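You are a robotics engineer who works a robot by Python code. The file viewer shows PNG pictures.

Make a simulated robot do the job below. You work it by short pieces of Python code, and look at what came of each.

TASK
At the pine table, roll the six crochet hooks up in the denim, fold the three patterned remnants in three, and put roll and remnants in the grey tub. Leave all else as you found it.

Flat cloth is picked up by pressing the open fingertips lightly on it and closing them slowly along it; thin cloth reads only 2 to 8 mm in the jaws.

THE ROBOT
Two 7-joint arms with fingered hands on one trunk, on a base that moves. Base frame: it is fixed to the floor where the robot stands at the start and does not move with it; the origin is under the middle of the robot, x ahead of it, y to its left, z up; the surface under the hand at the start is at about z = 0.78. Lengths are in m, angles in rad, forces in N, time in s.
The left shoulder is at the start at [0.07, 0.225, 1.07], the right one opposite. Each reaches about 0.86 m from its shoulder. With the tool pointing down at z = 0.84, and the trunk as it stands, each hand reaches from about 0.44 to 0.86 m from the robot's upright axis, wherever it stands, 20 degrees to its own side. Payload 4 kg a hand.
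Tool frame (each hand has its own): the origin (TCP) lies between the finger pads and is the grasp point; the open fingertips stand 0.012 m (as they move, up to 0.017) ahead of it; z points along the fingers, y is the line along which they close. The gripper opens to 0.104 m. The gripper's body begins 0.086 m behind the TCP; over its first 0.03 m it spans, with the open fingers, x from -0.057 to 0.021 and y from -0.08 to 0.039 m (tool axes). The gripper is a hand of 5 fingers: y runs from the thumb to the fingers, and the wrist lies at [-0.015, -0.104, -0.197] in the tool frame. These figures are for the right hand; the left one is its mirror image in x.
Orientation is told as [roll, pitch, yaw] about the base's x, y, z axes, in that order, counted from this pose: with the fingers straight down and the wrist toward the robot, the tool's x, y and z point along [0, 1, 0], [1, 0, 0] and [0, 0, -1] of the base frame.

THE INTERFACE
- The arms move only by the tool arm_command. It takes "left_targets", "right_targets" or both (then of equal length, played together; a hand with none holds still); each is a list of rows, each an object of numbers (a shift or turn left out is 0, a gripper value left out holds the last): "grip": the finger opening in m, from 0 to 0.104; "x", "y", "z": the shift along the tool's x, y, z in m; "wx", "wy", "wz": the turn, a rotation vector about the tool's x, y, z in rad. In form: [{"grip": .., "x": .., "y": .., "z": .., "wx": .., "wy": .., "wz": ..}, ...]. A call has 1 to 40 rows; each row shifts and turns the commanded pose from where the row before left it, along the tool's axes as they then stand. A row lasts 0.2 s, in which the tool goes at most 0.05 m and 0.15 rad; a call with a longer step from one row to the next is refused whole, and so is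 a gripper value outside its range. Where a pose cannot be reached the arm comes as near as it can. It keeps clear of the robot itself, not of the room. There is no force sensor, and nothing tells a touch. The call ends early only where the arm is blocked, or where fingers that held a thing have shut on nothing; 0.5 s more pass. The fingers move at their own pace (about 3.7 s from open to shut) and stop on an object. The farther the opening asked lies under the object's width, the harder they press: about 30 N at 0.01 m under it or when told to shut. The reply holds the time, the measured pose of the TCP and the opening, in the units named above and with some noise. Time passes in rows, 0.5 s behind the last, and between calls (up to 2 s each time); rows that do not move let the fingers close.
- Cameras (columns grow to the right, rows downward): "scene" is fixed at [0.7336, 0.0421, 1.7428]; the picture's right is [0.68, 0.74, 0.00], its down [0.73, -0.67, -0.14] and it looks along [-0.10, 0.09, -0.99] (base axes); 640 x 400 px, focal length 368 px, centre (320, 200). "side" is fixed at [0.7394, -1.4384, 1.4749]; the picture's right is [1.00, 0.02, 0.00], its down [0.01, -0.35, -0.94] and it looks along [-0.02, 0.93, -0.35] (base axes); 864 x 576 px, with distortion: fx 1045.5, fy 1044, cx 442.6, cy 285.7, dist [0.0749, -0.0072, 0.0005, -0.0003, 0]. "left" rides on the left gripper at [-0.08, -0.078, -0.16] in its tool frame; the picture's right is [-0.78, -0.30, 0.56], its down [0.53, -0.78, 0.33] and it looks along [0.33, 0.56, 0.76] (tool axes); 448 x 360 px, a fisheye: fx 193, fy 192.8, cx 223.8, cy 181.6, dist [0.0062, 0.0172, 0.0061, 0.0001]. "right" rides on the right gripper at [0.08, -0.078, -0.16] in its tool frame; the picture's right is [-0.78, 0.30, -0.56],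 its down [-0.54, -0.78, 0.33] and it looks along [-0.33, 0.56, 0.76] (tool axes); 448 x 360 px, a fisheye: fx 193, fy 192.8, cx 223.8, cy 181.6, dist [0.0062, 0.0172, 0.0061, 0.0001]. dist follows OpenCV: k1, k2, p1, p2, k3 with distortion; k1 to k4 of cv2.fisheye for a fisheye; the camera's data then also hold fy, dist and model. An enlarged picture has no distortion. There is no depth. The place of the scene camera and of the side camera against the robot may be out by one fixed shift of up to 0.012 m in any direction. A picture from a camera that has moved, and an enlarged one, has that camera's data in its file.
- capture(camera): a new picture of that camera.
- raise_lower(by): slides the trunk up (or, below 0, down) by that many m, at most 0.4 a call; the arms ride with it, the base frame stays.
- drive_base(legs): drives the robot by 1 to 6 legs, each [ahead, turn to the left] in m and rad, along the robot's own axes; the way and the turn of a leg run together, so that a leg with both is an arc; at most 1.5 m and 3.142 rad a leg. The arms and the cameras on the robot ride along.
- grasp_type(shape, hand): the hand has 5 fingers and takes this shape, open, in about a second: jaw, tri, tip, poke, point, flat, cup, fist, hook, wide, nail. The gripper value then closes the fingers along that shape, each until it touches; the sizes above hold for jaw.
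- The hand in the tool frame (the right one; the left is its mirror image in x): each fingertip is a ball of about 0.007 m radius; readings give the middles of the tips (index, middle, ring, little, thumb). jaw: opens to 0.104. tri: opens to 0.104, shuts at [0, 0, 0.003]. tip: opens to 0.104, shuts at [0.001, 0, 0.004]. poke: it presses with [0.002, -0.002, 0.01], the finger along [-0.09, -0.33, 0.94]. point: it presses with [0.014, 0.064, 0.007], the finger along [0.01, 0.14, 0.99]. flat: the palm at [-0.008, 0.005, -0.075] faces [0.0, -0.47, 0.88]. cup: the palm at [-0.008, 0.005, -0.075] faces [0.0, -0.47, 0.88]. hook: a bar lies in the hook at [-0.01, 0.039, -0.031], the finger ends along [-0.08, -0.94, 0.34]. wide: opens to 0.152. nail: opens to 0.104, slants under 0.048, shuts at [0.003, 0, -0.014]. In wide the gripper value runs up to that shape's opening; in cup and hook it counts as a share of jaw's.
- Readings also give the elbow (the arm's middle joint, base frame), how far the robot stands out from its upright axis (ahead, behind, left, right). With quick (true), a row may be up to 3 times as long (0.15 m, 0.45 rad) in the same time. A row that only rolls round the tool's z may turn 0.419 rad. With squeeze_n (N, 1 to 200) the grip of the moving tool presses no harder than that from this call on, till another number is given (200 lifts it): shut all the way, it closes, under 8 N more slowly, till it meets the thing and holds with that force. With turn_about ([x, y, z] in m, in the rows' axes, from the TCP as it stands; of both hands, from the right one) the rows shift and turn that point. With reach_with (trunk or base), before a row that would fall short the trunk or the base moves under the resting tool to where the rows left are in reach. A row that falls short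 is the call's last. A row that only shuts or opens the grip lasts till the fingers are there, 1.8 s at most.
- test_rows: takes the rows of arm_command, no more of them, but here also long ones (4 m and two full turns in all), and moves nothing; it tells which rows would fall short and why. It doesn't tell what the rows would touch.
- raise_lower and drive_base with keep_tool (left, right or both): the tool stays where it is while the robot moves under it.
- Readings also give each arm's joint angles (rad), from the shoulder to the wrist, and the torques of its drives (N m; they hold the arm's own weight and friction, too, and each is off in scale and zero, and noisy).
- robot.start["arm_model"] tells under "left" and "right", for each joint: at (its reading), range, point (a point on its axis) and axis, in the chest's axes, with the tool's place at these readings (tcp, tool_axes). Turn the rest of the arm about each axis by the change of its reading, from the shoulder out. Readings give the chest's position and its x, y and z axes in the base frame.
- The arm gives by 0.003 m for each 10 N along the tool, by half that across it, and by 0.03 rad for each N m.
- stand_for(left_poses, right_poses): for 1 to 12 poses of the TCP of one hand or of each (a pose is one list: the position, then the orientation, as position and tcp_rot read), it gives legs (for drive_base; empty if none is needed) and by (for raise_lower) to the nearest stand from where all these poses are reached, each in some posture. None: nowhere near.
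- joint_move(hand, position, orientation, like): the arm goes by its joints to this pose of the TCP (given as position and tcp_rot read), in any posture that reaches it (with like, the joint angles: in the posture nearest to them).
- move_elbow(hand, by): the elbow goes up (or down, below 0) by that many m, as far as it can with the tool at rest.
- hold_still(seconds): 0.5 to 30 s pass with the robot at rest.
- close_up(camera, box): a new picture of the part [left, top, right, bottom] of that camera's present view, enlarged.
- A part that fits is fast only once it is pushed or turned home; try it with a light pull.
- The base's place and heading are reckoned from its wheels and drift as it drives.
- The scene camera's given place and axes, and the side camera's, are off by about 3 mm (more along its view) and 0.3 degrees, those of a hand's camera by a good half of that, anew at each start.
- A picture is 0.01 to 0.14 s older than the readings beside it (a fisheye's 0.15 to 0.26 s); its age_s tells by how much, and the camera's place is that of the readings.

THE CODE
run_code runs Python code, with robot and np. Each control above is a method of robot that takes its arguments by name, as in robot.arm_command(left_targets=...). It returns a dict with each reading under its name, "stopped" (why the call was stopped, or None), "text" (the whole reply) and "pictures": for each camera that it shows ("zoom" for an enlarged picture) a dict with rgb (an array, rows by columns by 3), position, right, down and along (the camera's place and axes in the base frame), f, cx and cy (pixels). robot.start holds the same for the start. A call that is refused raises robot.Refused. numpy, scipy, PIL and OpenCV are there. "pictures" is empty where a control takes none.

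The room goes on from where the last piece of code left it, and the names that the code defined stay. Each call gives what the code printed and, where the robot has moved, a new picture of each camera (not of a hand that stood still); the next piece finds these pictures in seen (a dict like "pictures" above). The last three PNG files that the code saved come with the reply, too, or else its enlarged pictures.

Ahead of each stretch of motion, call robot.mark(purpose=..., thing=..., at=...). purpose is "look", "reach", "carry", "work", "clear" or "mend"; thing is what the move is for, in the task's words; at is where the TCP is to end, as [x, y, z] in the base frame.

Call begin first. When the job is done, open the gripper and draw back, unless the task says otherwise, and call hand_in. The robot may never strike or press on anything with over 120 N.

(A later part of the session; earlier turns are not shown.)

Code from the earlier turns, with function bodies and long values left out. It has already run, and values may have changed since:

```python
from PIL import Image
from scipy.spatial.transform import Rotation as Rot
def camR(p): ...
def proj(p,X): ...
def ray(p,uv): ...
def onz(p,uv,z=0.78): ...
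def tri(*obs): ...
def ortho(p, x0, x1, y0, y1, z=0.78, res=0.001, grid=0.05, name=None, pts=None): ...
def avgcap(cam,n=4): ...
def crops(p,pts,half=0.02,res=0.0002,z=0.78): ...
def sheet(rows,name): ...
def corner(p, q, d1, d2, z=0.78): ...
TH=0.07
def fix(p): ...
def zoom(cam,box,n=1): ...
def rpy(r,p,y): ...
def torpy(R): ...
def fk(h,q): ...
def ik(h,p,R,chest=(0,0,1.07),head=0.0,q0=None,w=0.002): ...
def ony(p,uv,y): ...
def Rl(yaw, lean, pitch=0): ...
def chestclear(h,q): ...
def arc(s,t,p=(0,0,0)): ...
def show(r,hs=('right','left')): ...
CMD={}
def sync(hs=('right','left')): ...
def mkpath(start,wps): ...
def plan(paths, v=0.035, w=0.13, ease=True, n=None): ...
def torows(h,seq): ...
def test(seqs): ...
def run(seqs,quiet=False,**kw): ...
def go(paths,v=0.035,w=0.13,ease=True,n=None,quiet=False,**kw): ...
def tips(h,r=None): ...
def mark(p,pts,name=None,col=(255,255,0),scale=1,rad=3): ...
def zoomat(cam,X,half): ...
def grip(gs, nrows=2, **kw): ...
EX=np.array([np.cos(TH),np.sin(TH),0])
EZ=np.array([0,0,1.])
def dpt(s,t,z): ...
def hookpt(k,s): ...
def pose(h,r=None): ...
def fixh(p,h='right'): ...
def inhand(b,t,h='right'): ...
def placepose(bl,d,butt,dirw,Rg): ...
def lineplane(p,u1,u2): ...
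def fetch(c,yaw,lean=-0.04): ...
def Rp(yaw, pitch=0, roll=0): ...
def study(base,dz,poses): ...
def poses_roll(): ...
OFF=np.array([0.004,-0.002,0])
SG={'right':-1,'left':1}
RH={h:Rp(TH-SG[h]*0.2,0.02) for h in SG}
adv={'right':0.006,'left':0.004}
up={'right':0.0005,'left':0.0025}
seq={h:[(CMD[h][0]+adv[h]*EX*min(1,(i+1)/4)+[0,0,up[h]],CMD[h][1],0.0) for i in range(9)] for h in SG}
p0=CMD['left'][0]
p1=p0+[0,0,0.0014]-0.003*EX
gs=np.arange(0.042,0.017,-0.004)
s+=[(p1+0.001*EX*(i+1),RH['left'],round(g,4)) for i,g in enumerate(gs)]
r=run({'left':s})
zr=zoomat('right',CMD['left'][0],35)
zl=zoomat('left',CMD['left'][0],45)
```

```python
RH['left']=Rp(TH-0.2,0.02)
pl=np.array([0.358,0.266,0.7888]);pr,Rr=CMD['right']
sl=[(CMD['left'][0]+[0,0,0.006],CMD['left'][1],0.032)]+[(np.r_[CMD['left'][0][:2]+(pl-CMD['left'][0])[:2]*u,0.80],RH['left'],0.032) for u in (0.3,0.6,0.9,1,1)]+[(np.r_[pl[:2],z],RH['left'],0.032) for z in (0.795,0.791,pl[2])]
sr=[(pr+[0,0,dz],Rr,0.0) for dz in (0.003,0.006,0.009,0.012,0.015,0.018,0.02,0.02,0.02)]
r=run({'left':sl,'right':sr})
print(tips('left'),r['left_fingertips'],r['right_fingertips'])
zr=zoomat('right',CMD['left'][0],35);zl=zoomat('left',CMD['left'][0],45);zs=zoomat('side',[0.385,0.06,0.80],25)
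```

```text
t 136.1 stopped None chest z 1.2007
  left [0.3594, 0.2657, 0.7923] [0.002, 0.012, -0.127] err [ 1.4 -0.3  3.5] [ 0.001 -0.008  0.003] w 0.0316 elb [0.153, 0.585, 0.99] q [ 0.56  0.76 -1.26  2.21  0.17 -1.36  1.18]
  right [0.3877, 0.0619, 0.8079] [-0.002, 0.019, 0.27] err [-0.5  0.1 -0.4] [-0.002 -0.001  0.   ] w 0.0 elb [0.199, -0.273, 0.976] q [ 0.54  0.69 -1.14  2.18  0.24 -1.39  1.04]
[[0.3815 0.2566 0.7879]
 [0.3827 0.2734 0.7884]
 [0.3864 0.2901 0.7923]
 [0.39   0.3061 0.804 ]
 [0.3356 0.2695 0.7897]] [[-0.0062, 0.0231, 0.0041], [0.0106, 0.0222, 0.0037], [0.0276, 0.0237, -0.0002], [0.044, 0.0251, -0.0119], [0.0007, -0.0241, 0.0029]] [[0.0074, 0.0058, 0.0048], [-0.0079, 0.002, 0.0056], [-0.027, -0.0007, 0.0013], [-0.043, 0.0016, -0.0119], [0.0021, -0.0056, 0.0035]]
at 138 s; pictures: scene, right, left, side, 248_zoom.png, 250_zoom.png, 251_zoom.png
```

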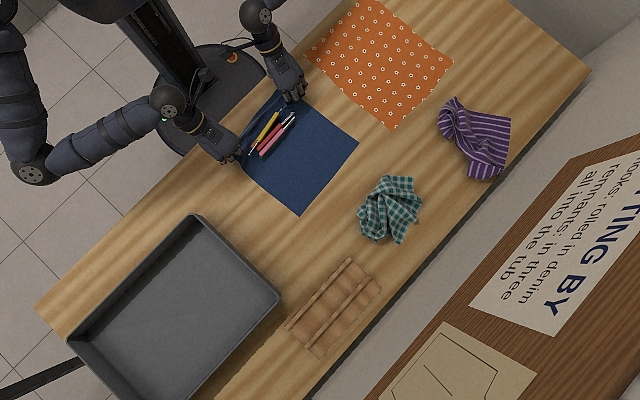

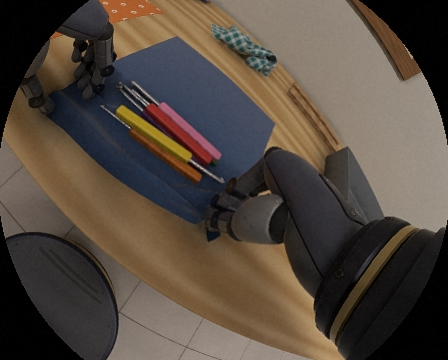

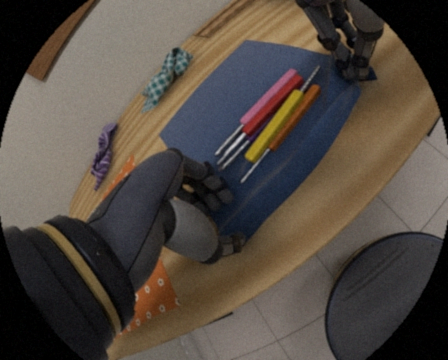

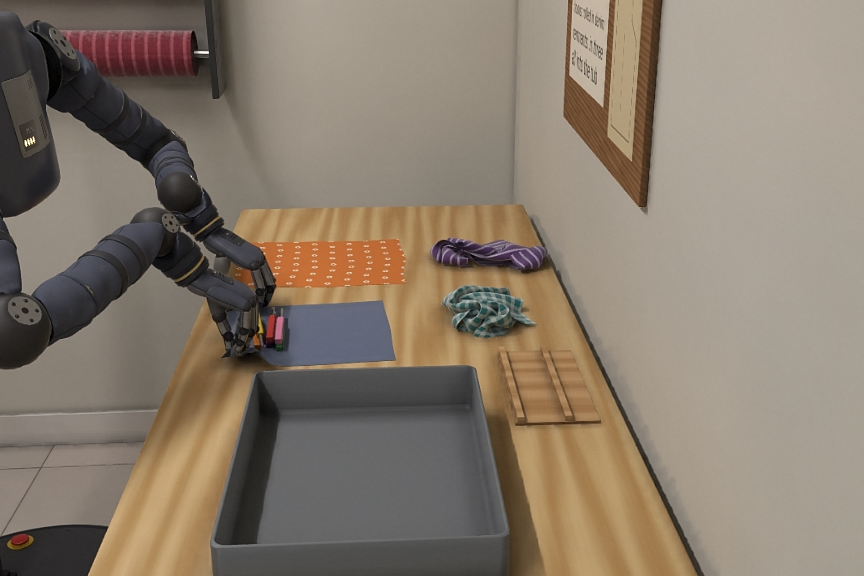

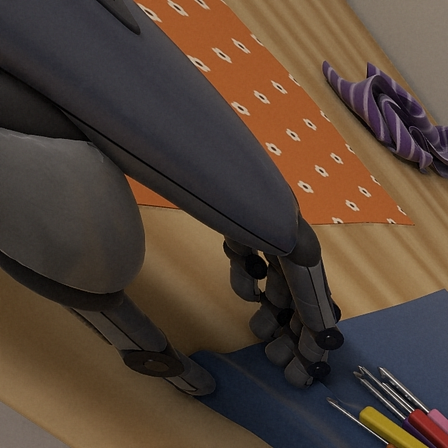

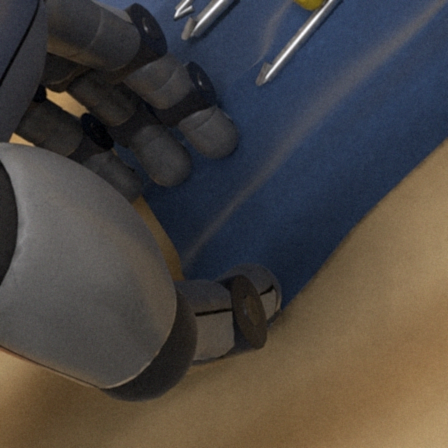

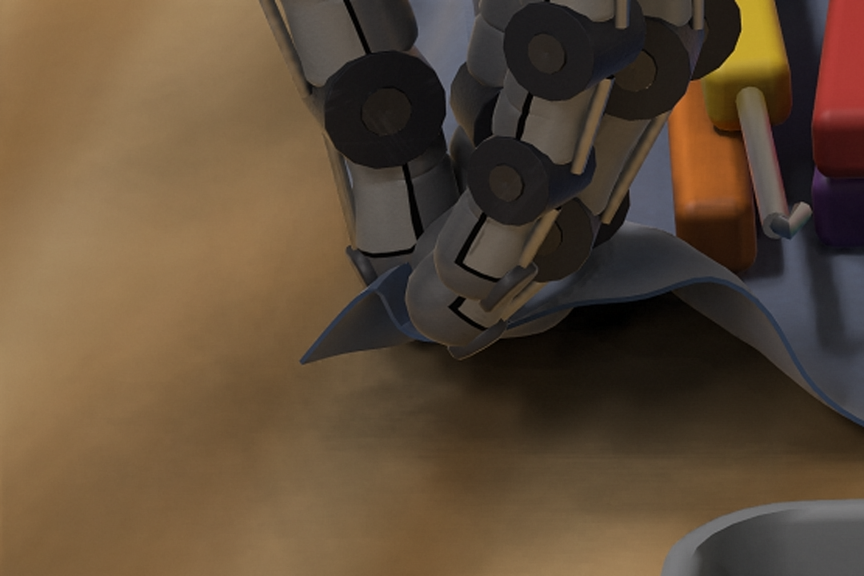

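```python
p0,R_=CMD['left']
r=run({'left':[(p0+0.012*EX*min(1,(i+1)/6)+[0,0,0.0005],R_,0.0) for i in range(7)]})
print(tips('left'),r['left_fingertips'])
zr=zoomat('right',CMD['left'][0],35);zl=zoomat('left',CMD['left'][0],45)
```

```text
t 142.6 stopped None chest z 1.2004
  left [0.3705, 0.2655, 0.7921] [-0.002, 0.019, -0.129] err [ 0.5 -1.3  2.8] [-0.002 -0.001  0.001] w 0.0 elb [0.161, 0.584, 0.994] q [ 0.6   0.75 -1.27  2.18  0.21 -1.34  1.18]
[[0.3695 0.2583 0.7892]
 [0.3728 0.2758 0.7879]
 [0.3742 0.2928 0.7916]
 [0.3775 0.3079 0.8037]
 [0.3637 0.2671 0.7896]] [[-0.0073, 0.0, 0.0029], [0.0105, 0.001, 0.0042], [0.0276, 0.0002, 0.0004], [0.0429, 0.0013, -0.0117], [0.0007, -0.0069, 0.0026]]
at 144 s; pictures: scene, left, side, 255_zoom.png, 257_zoom.png
```

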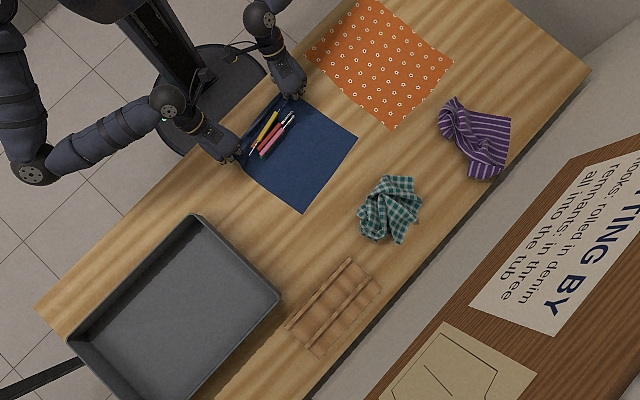

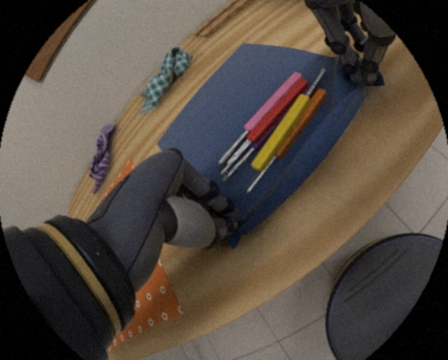

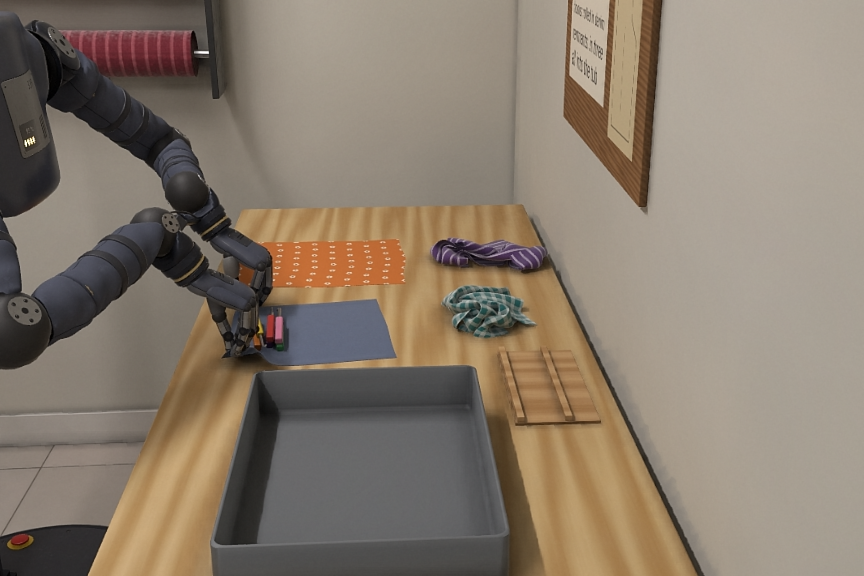

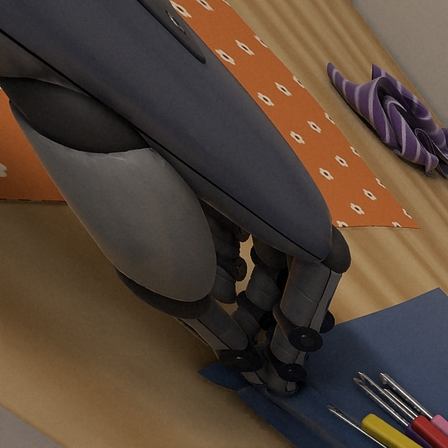

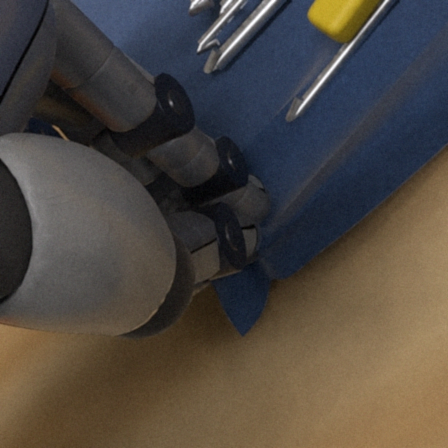

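```python
robot.mark(purpose='work',thing='denim',at=[0.46,0.07,0.80])
r=go({'left':[(np.r_[CMD['left'][0][:2]-[0.002,0],0.818],None)],'right':[(np.r_[CMD['right'][0][:2],0.818],None)]},v=0.008)
zr=zoomat('right',CMD['left'][0]+[0.02,-0.05,-0.02],60);Image.fromarray(zr['rgb']).resize((896,896)).save('b.png')
zs=zoomat('side',[0.42,0.12,0.80],50);Image.fromarray(zs['rgb']).save('c.png')
zc=zoomat('scene',[0.46,0.18,0.79],75);ortho(zc,0.29,0.68,-0.0,0.38,z=0.79,res=0.0005,grid=0.02,name='a.png',pts=np.r_[tips('right'),tips('left')]-OFF)
```

```text
t 146.6 stopped None chest z 1.2005
  left [0.3688, 0.2666, 0.8175] [0.0, 0.019, -0.129] err [ 0.8 -0.2 -0.5] [-0.    -0.001  0.001] w 0.0 elb [0.166, 0.586, 1.0] q [ 0.62  0.76 -1.24  2.24  0.26 -1.41  1.16]
  right [0.3883, 0.0619, 0.817] [-0.002, 0.021, 0.27] err [ 0.1  0.1 -1. ] [-0.002  0.     0.   ] w 0.0 elb [0.202, -0.273, 0.978] q [ 0.55  0.69 -1.13  2.2   0.26 -1.41  1.03]
at 149 s; pictures: scene, right, left, side, b.png, c.png, a.png
```

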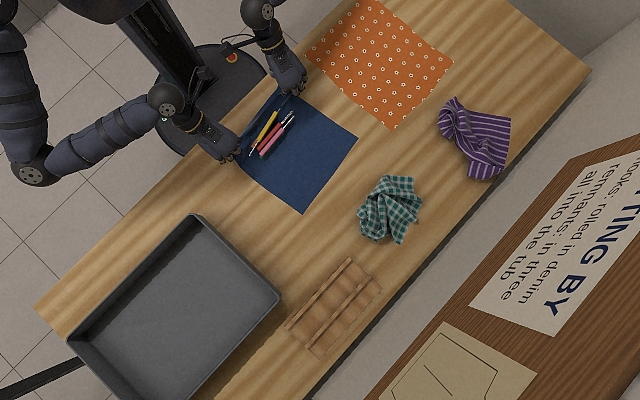

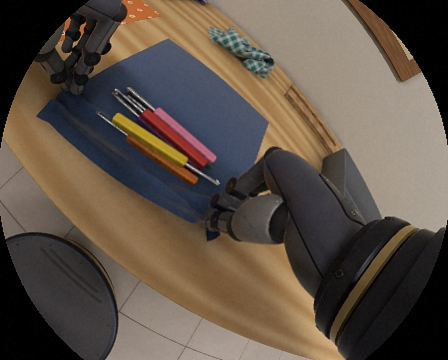

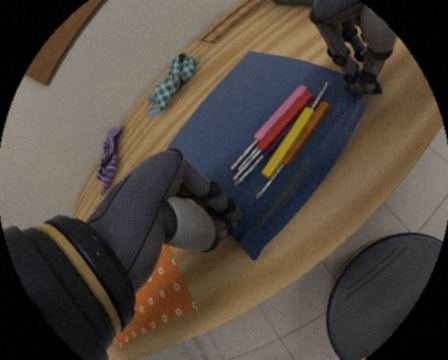

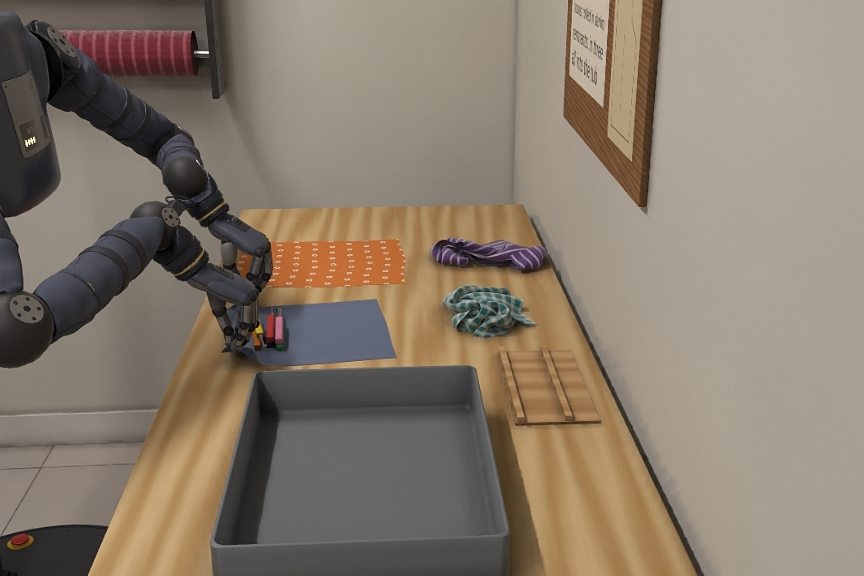

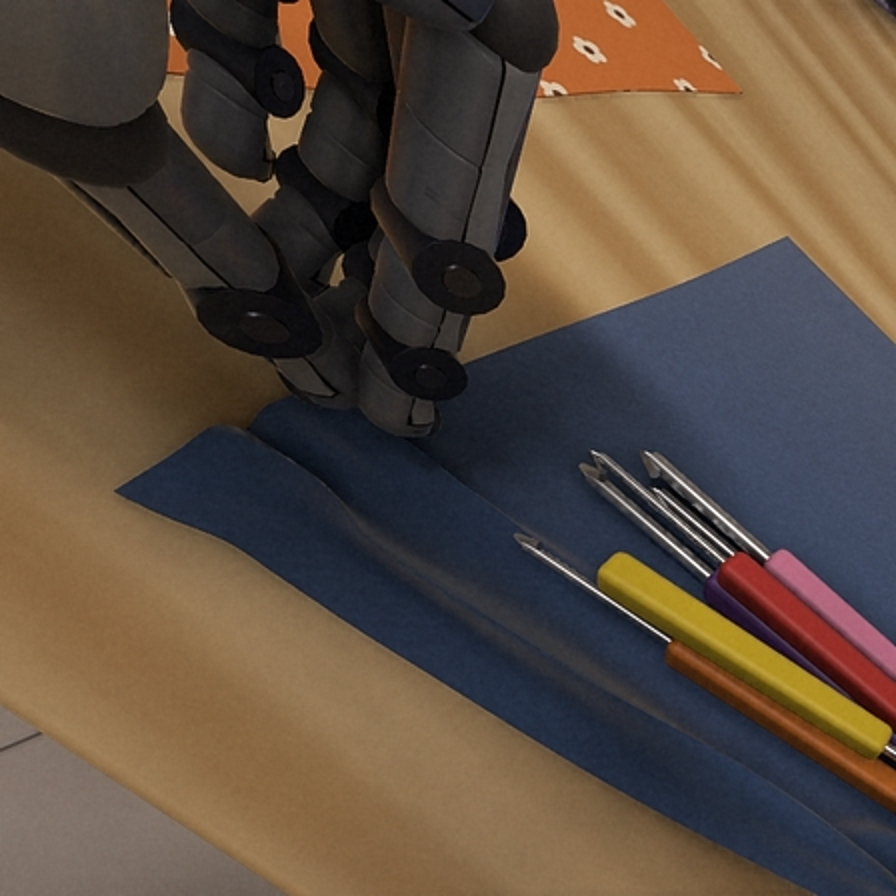

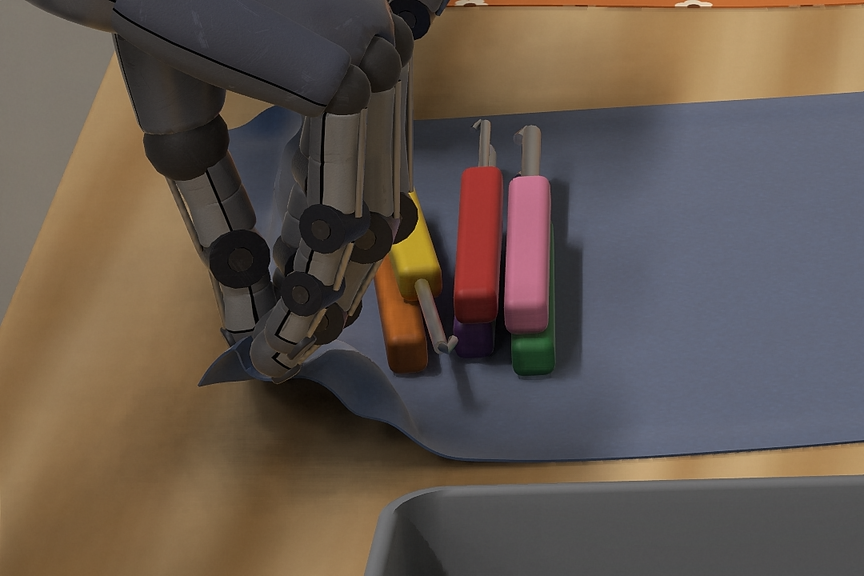

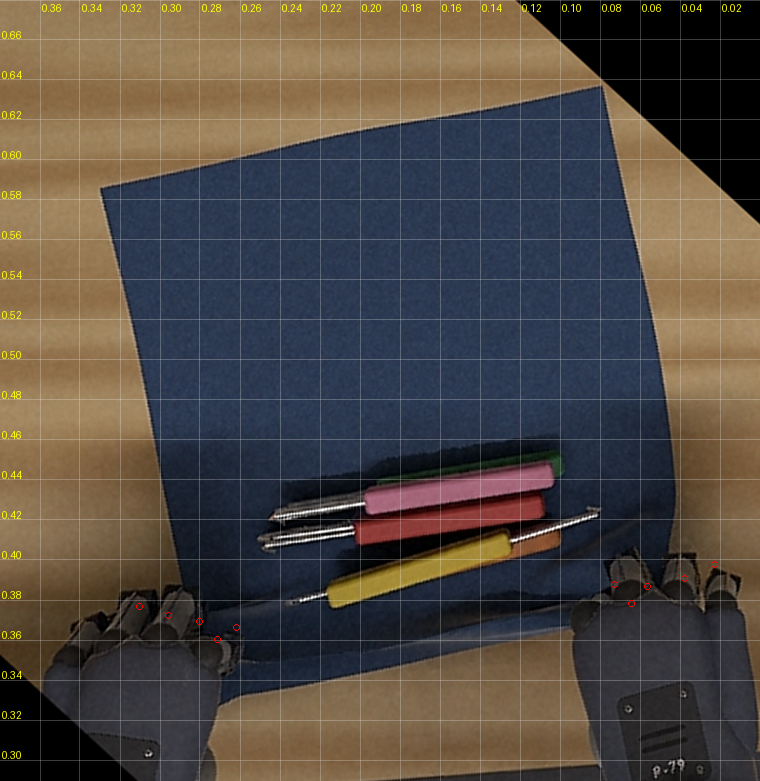

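```python
zr_=fixh(zr)
zl=zoomat('left',[0.36,0.265,0.785],50)
print('corner',tri((zr_,(57.5,245.5)),(zs,(230,130))),'ridge',tri((zr_,(107,213)),(zs,(278,106))))
for uv in ((115,491),(225,540),(370,632),(250,430),(285,398),(410,440)): print(uv,onz(zr_,np.array(uv)/2,0.782))
mark(zl,[[x,y,0.782] for x in np.arange(0.32,0.41,0.02) for y in (0.24,0.26,0.28)],'a.png',scale=2)
```

```text
corner (array([0.3243, 0.2829, 0.7818]), [0.002, 0.002]) ridge (array([0.3433, 0.2813, 0.7927]), [0.0016, 0.0016])
(115, 491) [0.3225 0.2813 0.782 ]
(225, 540) [0.3301 0.264  0.782 ]
(370, 632) [0.3366 0.2316 0.782 ]
(250, 430) [0.3527 0.2895 0.782 ]
(285, 398) [0.3649 0.2963 0.782 ]
(410, 440) [0.3812 0.278  0.782 ]
at 150 s; pictures: a.png
```

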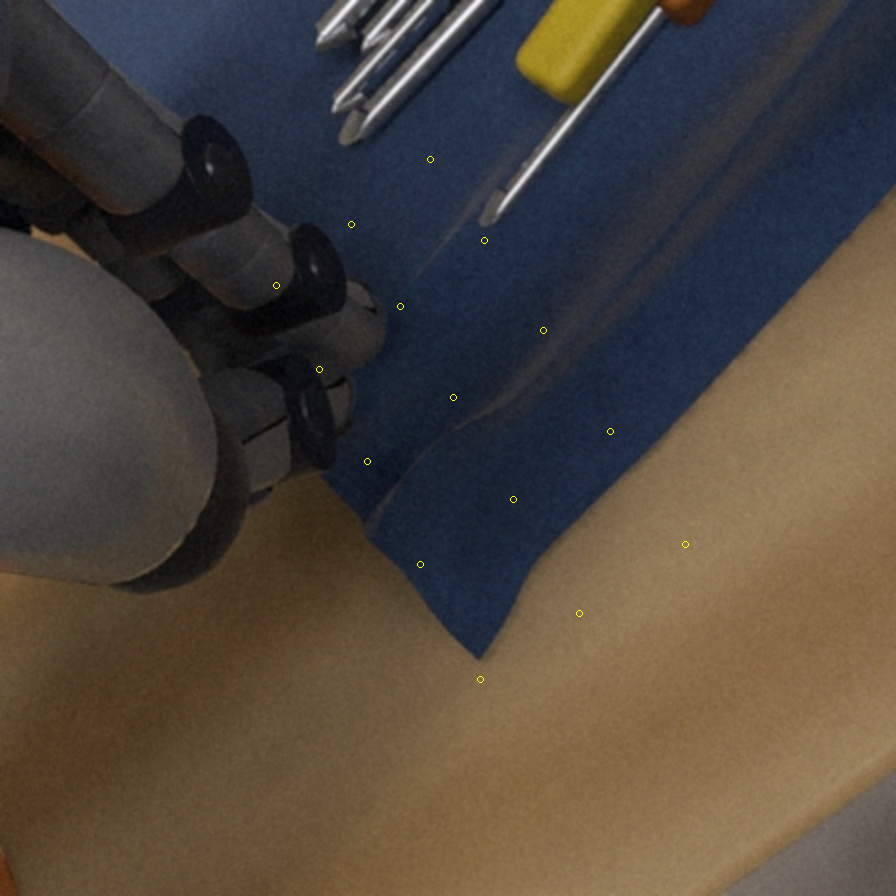

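```python
robot.mark(purpose='mend',thing='denim',at=[0.3515,0.26,0.789])
RH['left']=Rp(0.03,0.005)
pl=np.array([0.3515,0.260,0.7888]);p0,R_=CMD['left']
sl=[(p0+(pl+[0,0,0.022]-p0)*u,R_@Rot.from_rotvec(u*Rot.from_matrix(R_.T@RH['left']).as_rotvec()).as_matrix(),0.041) for u in (0.1,0.25,0.45,0.65,0.85,1.0)]+[(np.r_[pl[:2],z],RH['left'],0.041) for z in (0.805,0.799,0.794,0.791,pl[2])]
r=run({'left':sl})
print(tips('left'),r['left_fingertips'])
zr=zoomat('right',CMD['left'][0],35);zl=zoomat('left',CMD['left'][0],45)
```

```text
t 152.3 stopped None chest z 1.2006
  left [0.3527, 0.2594, 0.792] [-0.003, -0.002, 0.024] err [ 1.2 -0.6  3.2] [-0.003 -0.007 -0.006] w 0.042 elb [0.153, 0.568, 0.974] q [ 0.52  0.7  -1.27  2.22  0.08 -1.5   1.32]
[[0.3797 0.2539 0.7877]
 [0.3794 0.2713 0.7887]
 [0.38   0.2877 0.7917]
 [0.3817 0.3034 0.8047]
 [0.3234 0.2587 0.7892]] [[-0.0061, 0.0269, 0.0044], [0.0113, 0.027, 0.0033], [0.0276, 0.028, 0.0003], [0.0433, 0.0301, -0.0128], [0.0, -0.0293, 0.0027]]
at 153 s; pictures: scene, left, side, 269_zoom.png, 271_zoom.png
```

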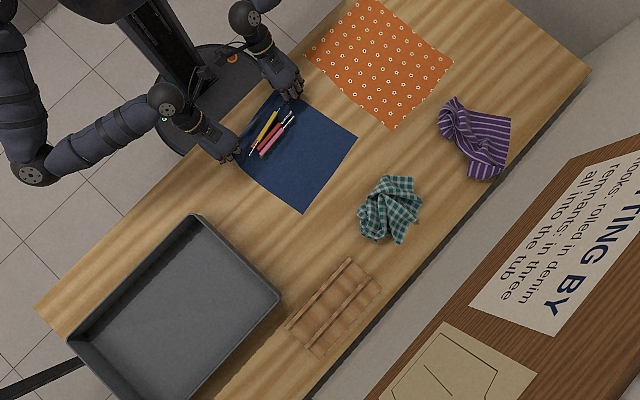

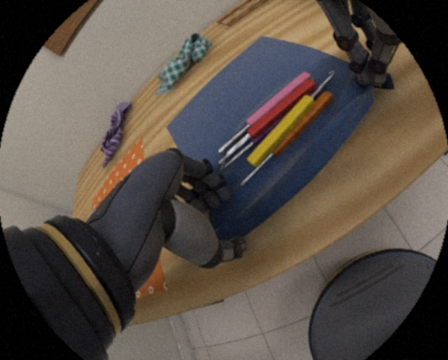

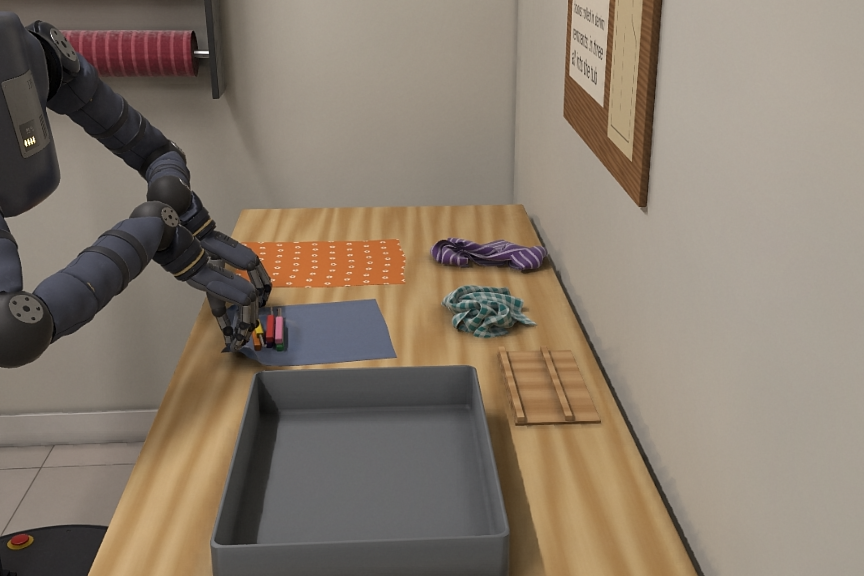

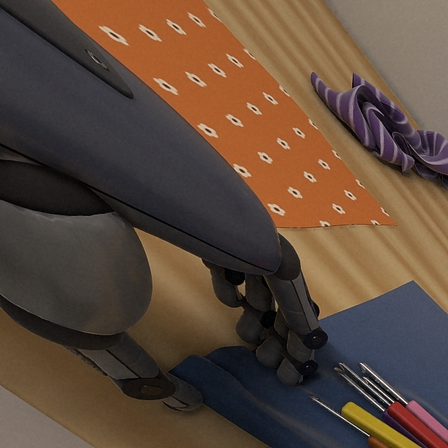

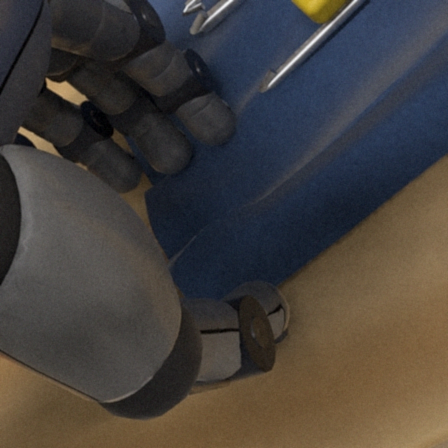

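```python
p0,R_=CMD['left'];Rn=Rp(0.03,-0.005)
r=run({'left':[(p0+0.021*EX*min(1,(i+0.7)/7.5),Rn,0.0) for i in range(9)]})
print(tips('left'),r['left_fingertips'])
zr=zoomat('right',CMD['left'][0],35);zl=zoomat('left',CMD['left'][0],45)
```

```text
t 155.1 stopped None chest z 1.2007
  left [0.3718, 0.259, 0.7933] [-0.005, -0.002, 0.03] err [-0.6 -2.5  4.5] [-0.005  0.003 -0.   ] w 0.0 elb [0.164, 0.565, 0.978] q [ 0.56  0.68 -1.26  2.17  0.12 -1.48  1.31]
[[0.3731 0.2538 0.7892]
 [0.3714 0.2699 0.7886]
 [0.3711 0.2877 0.7937]
 [0.3722 0.3022 0.8057]
 [0.3598 0.2597 0.788 ]] [[-0.0052, 0.0011, 0.0041], [0.0109, -0.0001, 0.0046], [0.0287, 0.0002, -0.0005], [0.0431, 0.0017, -0.0126], [0.0011, -0.012, 0.0053]]
at 155 s; pictures: scene, left, side, 275_zoom.png, 277_zoom.png
```

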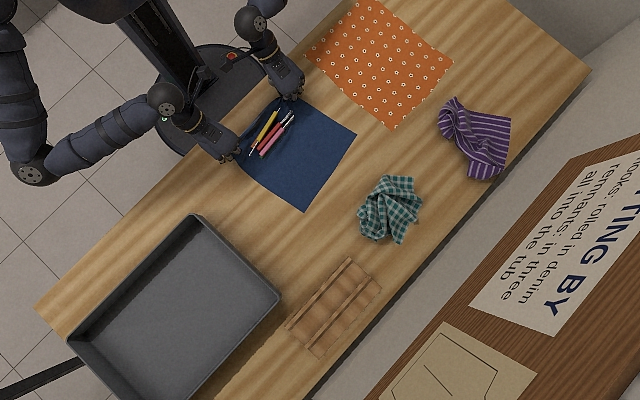

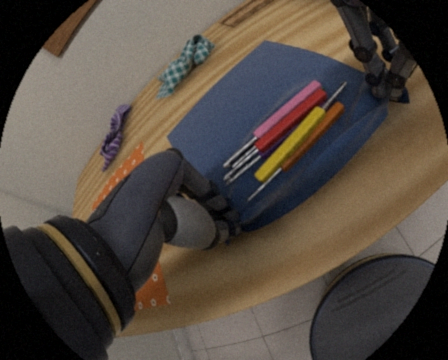

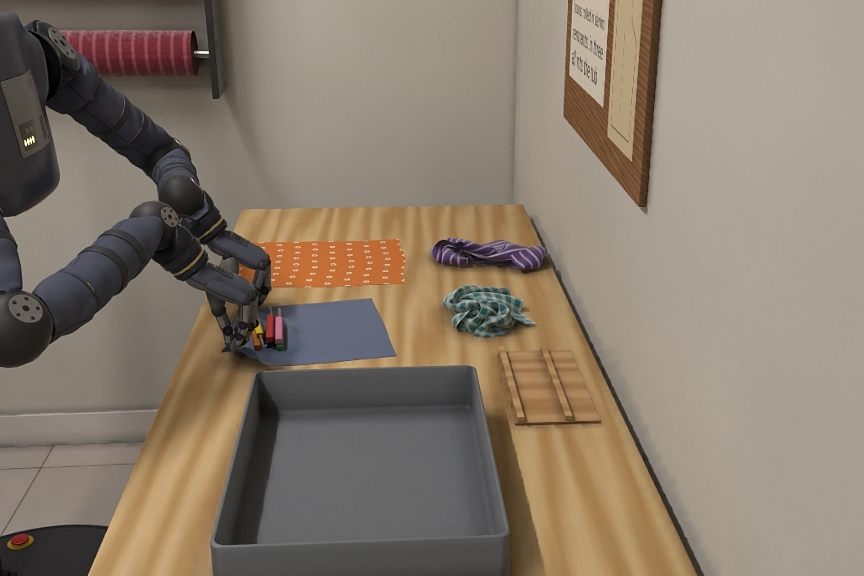

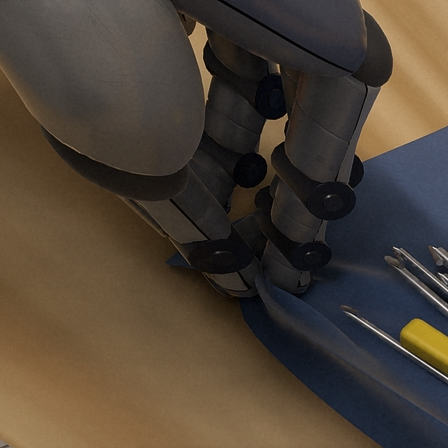

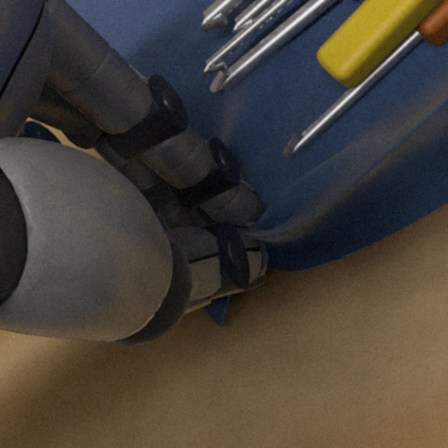

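```python
robot.mark(purpose='work',thing='denim',at=[0.44,0.28,0.80])
r=go({'left':[(np.r_[CMD['left'][0][:2]-[0.004,0],0.826],None)],'right':[(np.r_[CMD['right'][0][:2],0.826],None)]},v=0.008)
print(r['left_fingertips'],r['right_fingertips'])
zr=zoomat('right',CMD['left'][0]+[0.02,-0.05,-0.02],60);Image.fromarray(zr['rgb']).resize((896,896)).save('b.png')
zs=zoomat('side',[0.42,0.12,0.80],50);Image.fromarray(zs['rgb']).save('c.png')
zc=zoomat('scene',[0.46,0.18,0.79],80);ortho(zc,0.29,0.68,-0.0,0.38,z=0.79,res=0.0005,grid=0.02,name='a.png',pts=np.r_[tips('right'),tips('left')]-OFF)
```

```text
t 157.0 stopped None chest z 1.2007
  left [0.3686, 0.2614, 0.8254] [0.0, -0.005, 0.031] err [ 0.2 -0.1 -0.6] [0.    0.    0.001] w 0.0 elb [0.17, 0.567, 0.983] q [ 0.6   0.69 -1.22  2.25  0.17 -1.57  1.29]
  right [0.3887, 0.0623, 0.8253] [-0.002, 0.019, 0.27] err [ 0.5  0.5 -0.7] [-0.002 -0.001  0.   ] w 0.0 elb [0.205, -0.272, 0.98] q [ 0.56  0.69 -1.12  2.21  0.27 -1.44  1.03]
[[-0.0057, -0.0003, 0.0026], [0.0074, -0.0002, 0.0034], [0.0287, 0.0002, -0.0005], [0.0431, 0.0017, -0.0126], [0.0, -0.0125, 0.0056]] [[0.0074, 0.0058, 0.0048], [-0.0083, 0.0005, 0.0042], [-0.027, -0.0007, 0.0013], [-0.043, 0.0016, -0.0119], [0.0021, -0.0056, 0.0035]]
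at 159 s; pictures: scene, right, left, side, b.png, c.png, a.png
```

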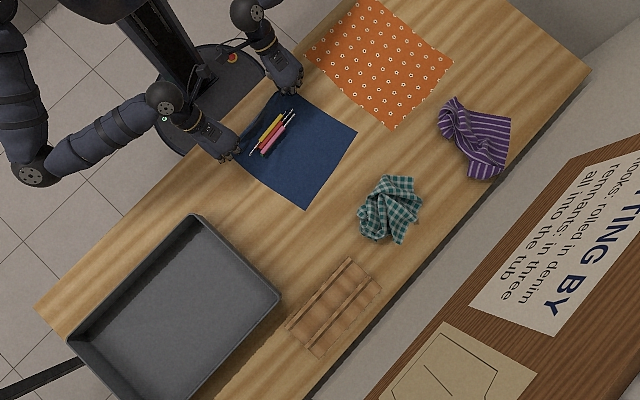

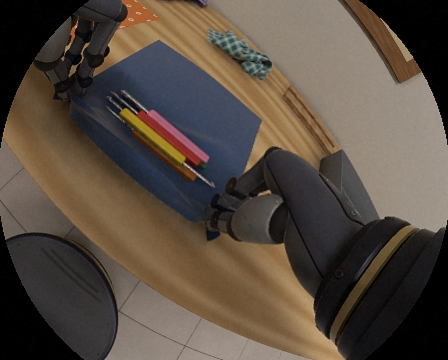

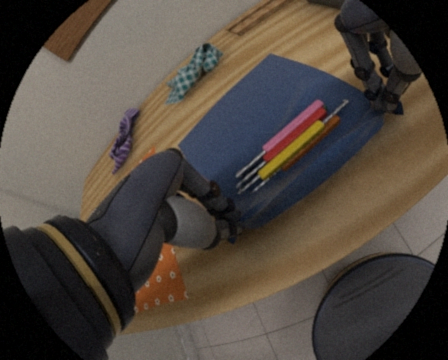

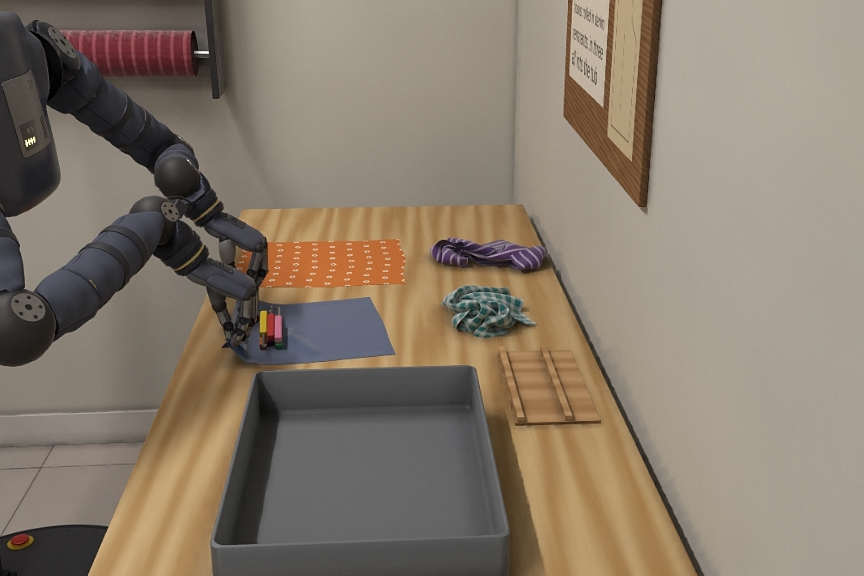

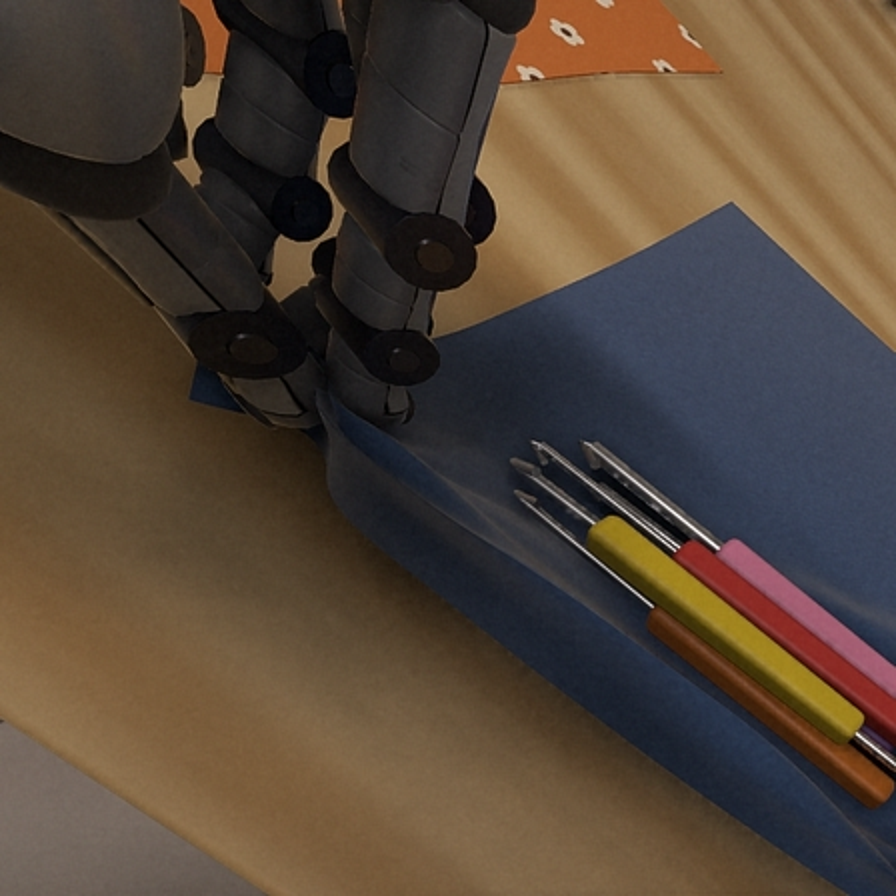

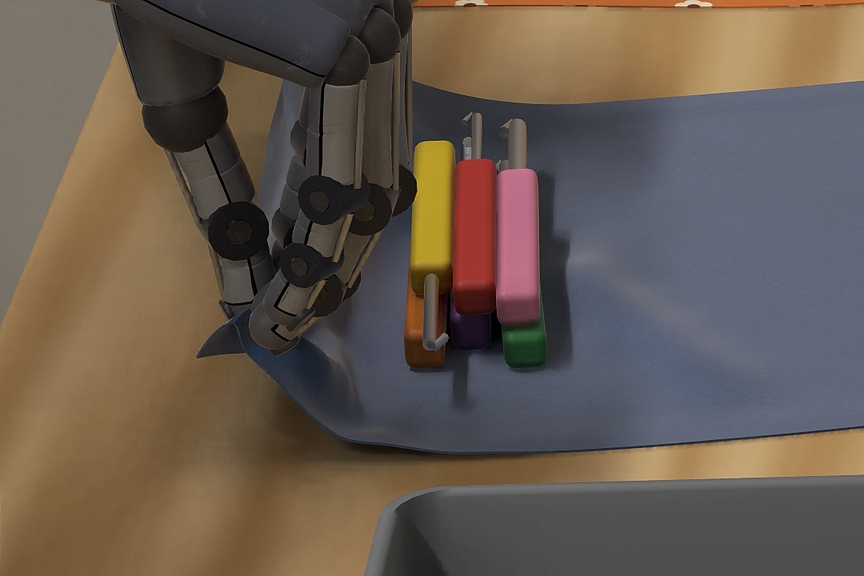

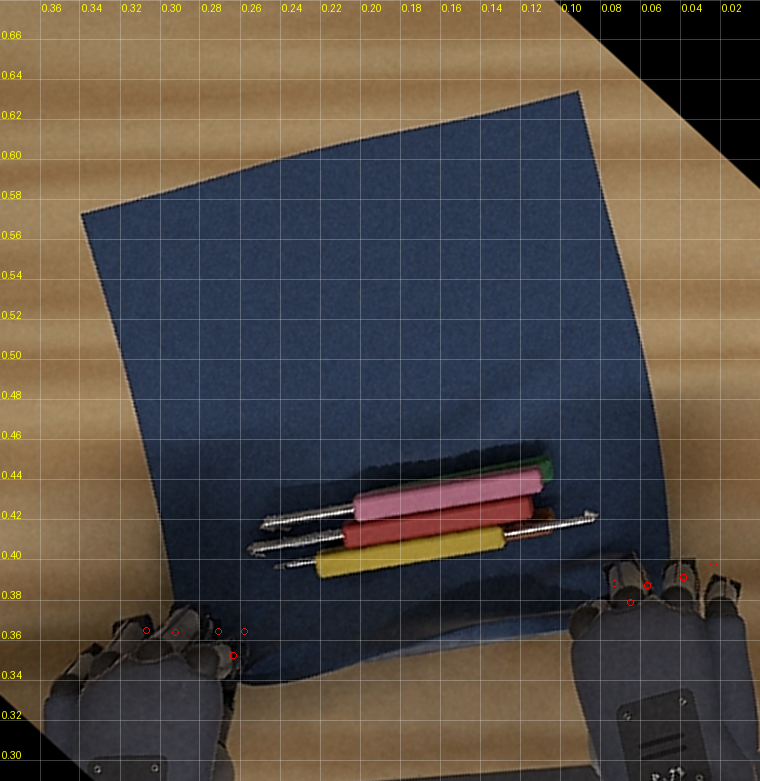

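```python
PS=0.2
U=np.array([np.cos(PS),np.sin(PS),0]);V=np.array([-np.sin(PS),np.cos(PS),0]);B0=np.array([0.409,0.16,0.0])
def bp(u,v,z): return B0+u*U+v*V+z*EZ
for h in SG: print(h,(CMD[h][0]-B0)@U,(CMD[h][0]-B0)@V)
vr=(CMD['right'][0]-B0)@V-0.004;vl=(CMD['left'][0]-B0)@V+0.002
sq=plan({'right':[(bp(-0.015,vr,0.842),Rp(0.28,0.08)),(bp(0.018,vr,0.840),Rp(0.29,0.2)),(bp(0.045,vr,0.82),Rp(0.30,0.3))],
 'left':[(bp(-0.005,vl,0.836),Rp(0.04,0.08)),(bp(0.02,vl,0.834),Rp(0.05,0.2)),(bp(0.04,vl,0.818),Rp(0.06,0.3))]},v=0.012)
print(test(sq))
r=run(sq)
def views(c=[0.45,0.15,0.80],h=45):
    zs=zoomat('side',c,h);Image.fromarray(zs['rgb']).save('c.png')
    zr=zoomat('right',c,90);zl=zoomat('left',c,90)
    sheet([[Image.fromarray(zl['rgb']).resize((672,672)),Image.fromarray(zr['rgb']).resize((672,672))]],'b.png')
    zc=zoomat('scene',[c[0]+0.02,c[1]+0.03,0.79],80);ortho(zc,c[0]-0.14,c[0]+0.23,c[1]-0.16,c[1]+0.24,z=0.80,res=0.0005,grid=0.02,name='a.png',pts=np.r_[tips('right'),tips('left')]-OFF)
    return zs,zr,zl,zc
zs,zr,zl,zc=views()
```

```text
right -0.039882272301644504 -0.092095511165862
left -0.019584361689719675 0.10750250463300685
every row is in reach
left fingertips at the last pose, as now bent (base frame): [[0.426, 0.269, 0.814], [0.425, 0.283, 0.813], [0.425, 0.303, 0.817], [0.43, 0.318, 0.828], [0.414, 0.274, 0.816]]
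right fingertips at the last pose, as now bent (base frame): [[0.474, 0.083, 0.813], [0.475, 0.068, 0.815], [0.479, 0.049, 0.818], [0.49, 0.036, 0.83], [0.466, 0.076, 0.817]]
t 162.7 stopped None chest z 1.2011
  right [0.4723, 0.0755, 0.8195] [-0.002, 0.297, 0.297] err [ 0.1  0.7 -0.5] [-0.001 -0.003 -0.002] w 0.0 elb [0.273, -0.212, 0.997] q [ 0.79  0.48 -1.05  1.74  0.67 -1.49  0.75]
  left [0.4272, 0.2753, 0.8171] [-0.002, 0.302, 0.061] err [ 0.8  0.  -0.9] [-0.002  0.002  0.002] w 0.0 elb [0.215, 0.545, 1.001] q [ 0.75  0.6  -1.09  1.9   0.63 -1.56  1.08]
at 163 s; pictures: scene, right, left, side, c.png, b.png, a.png
```

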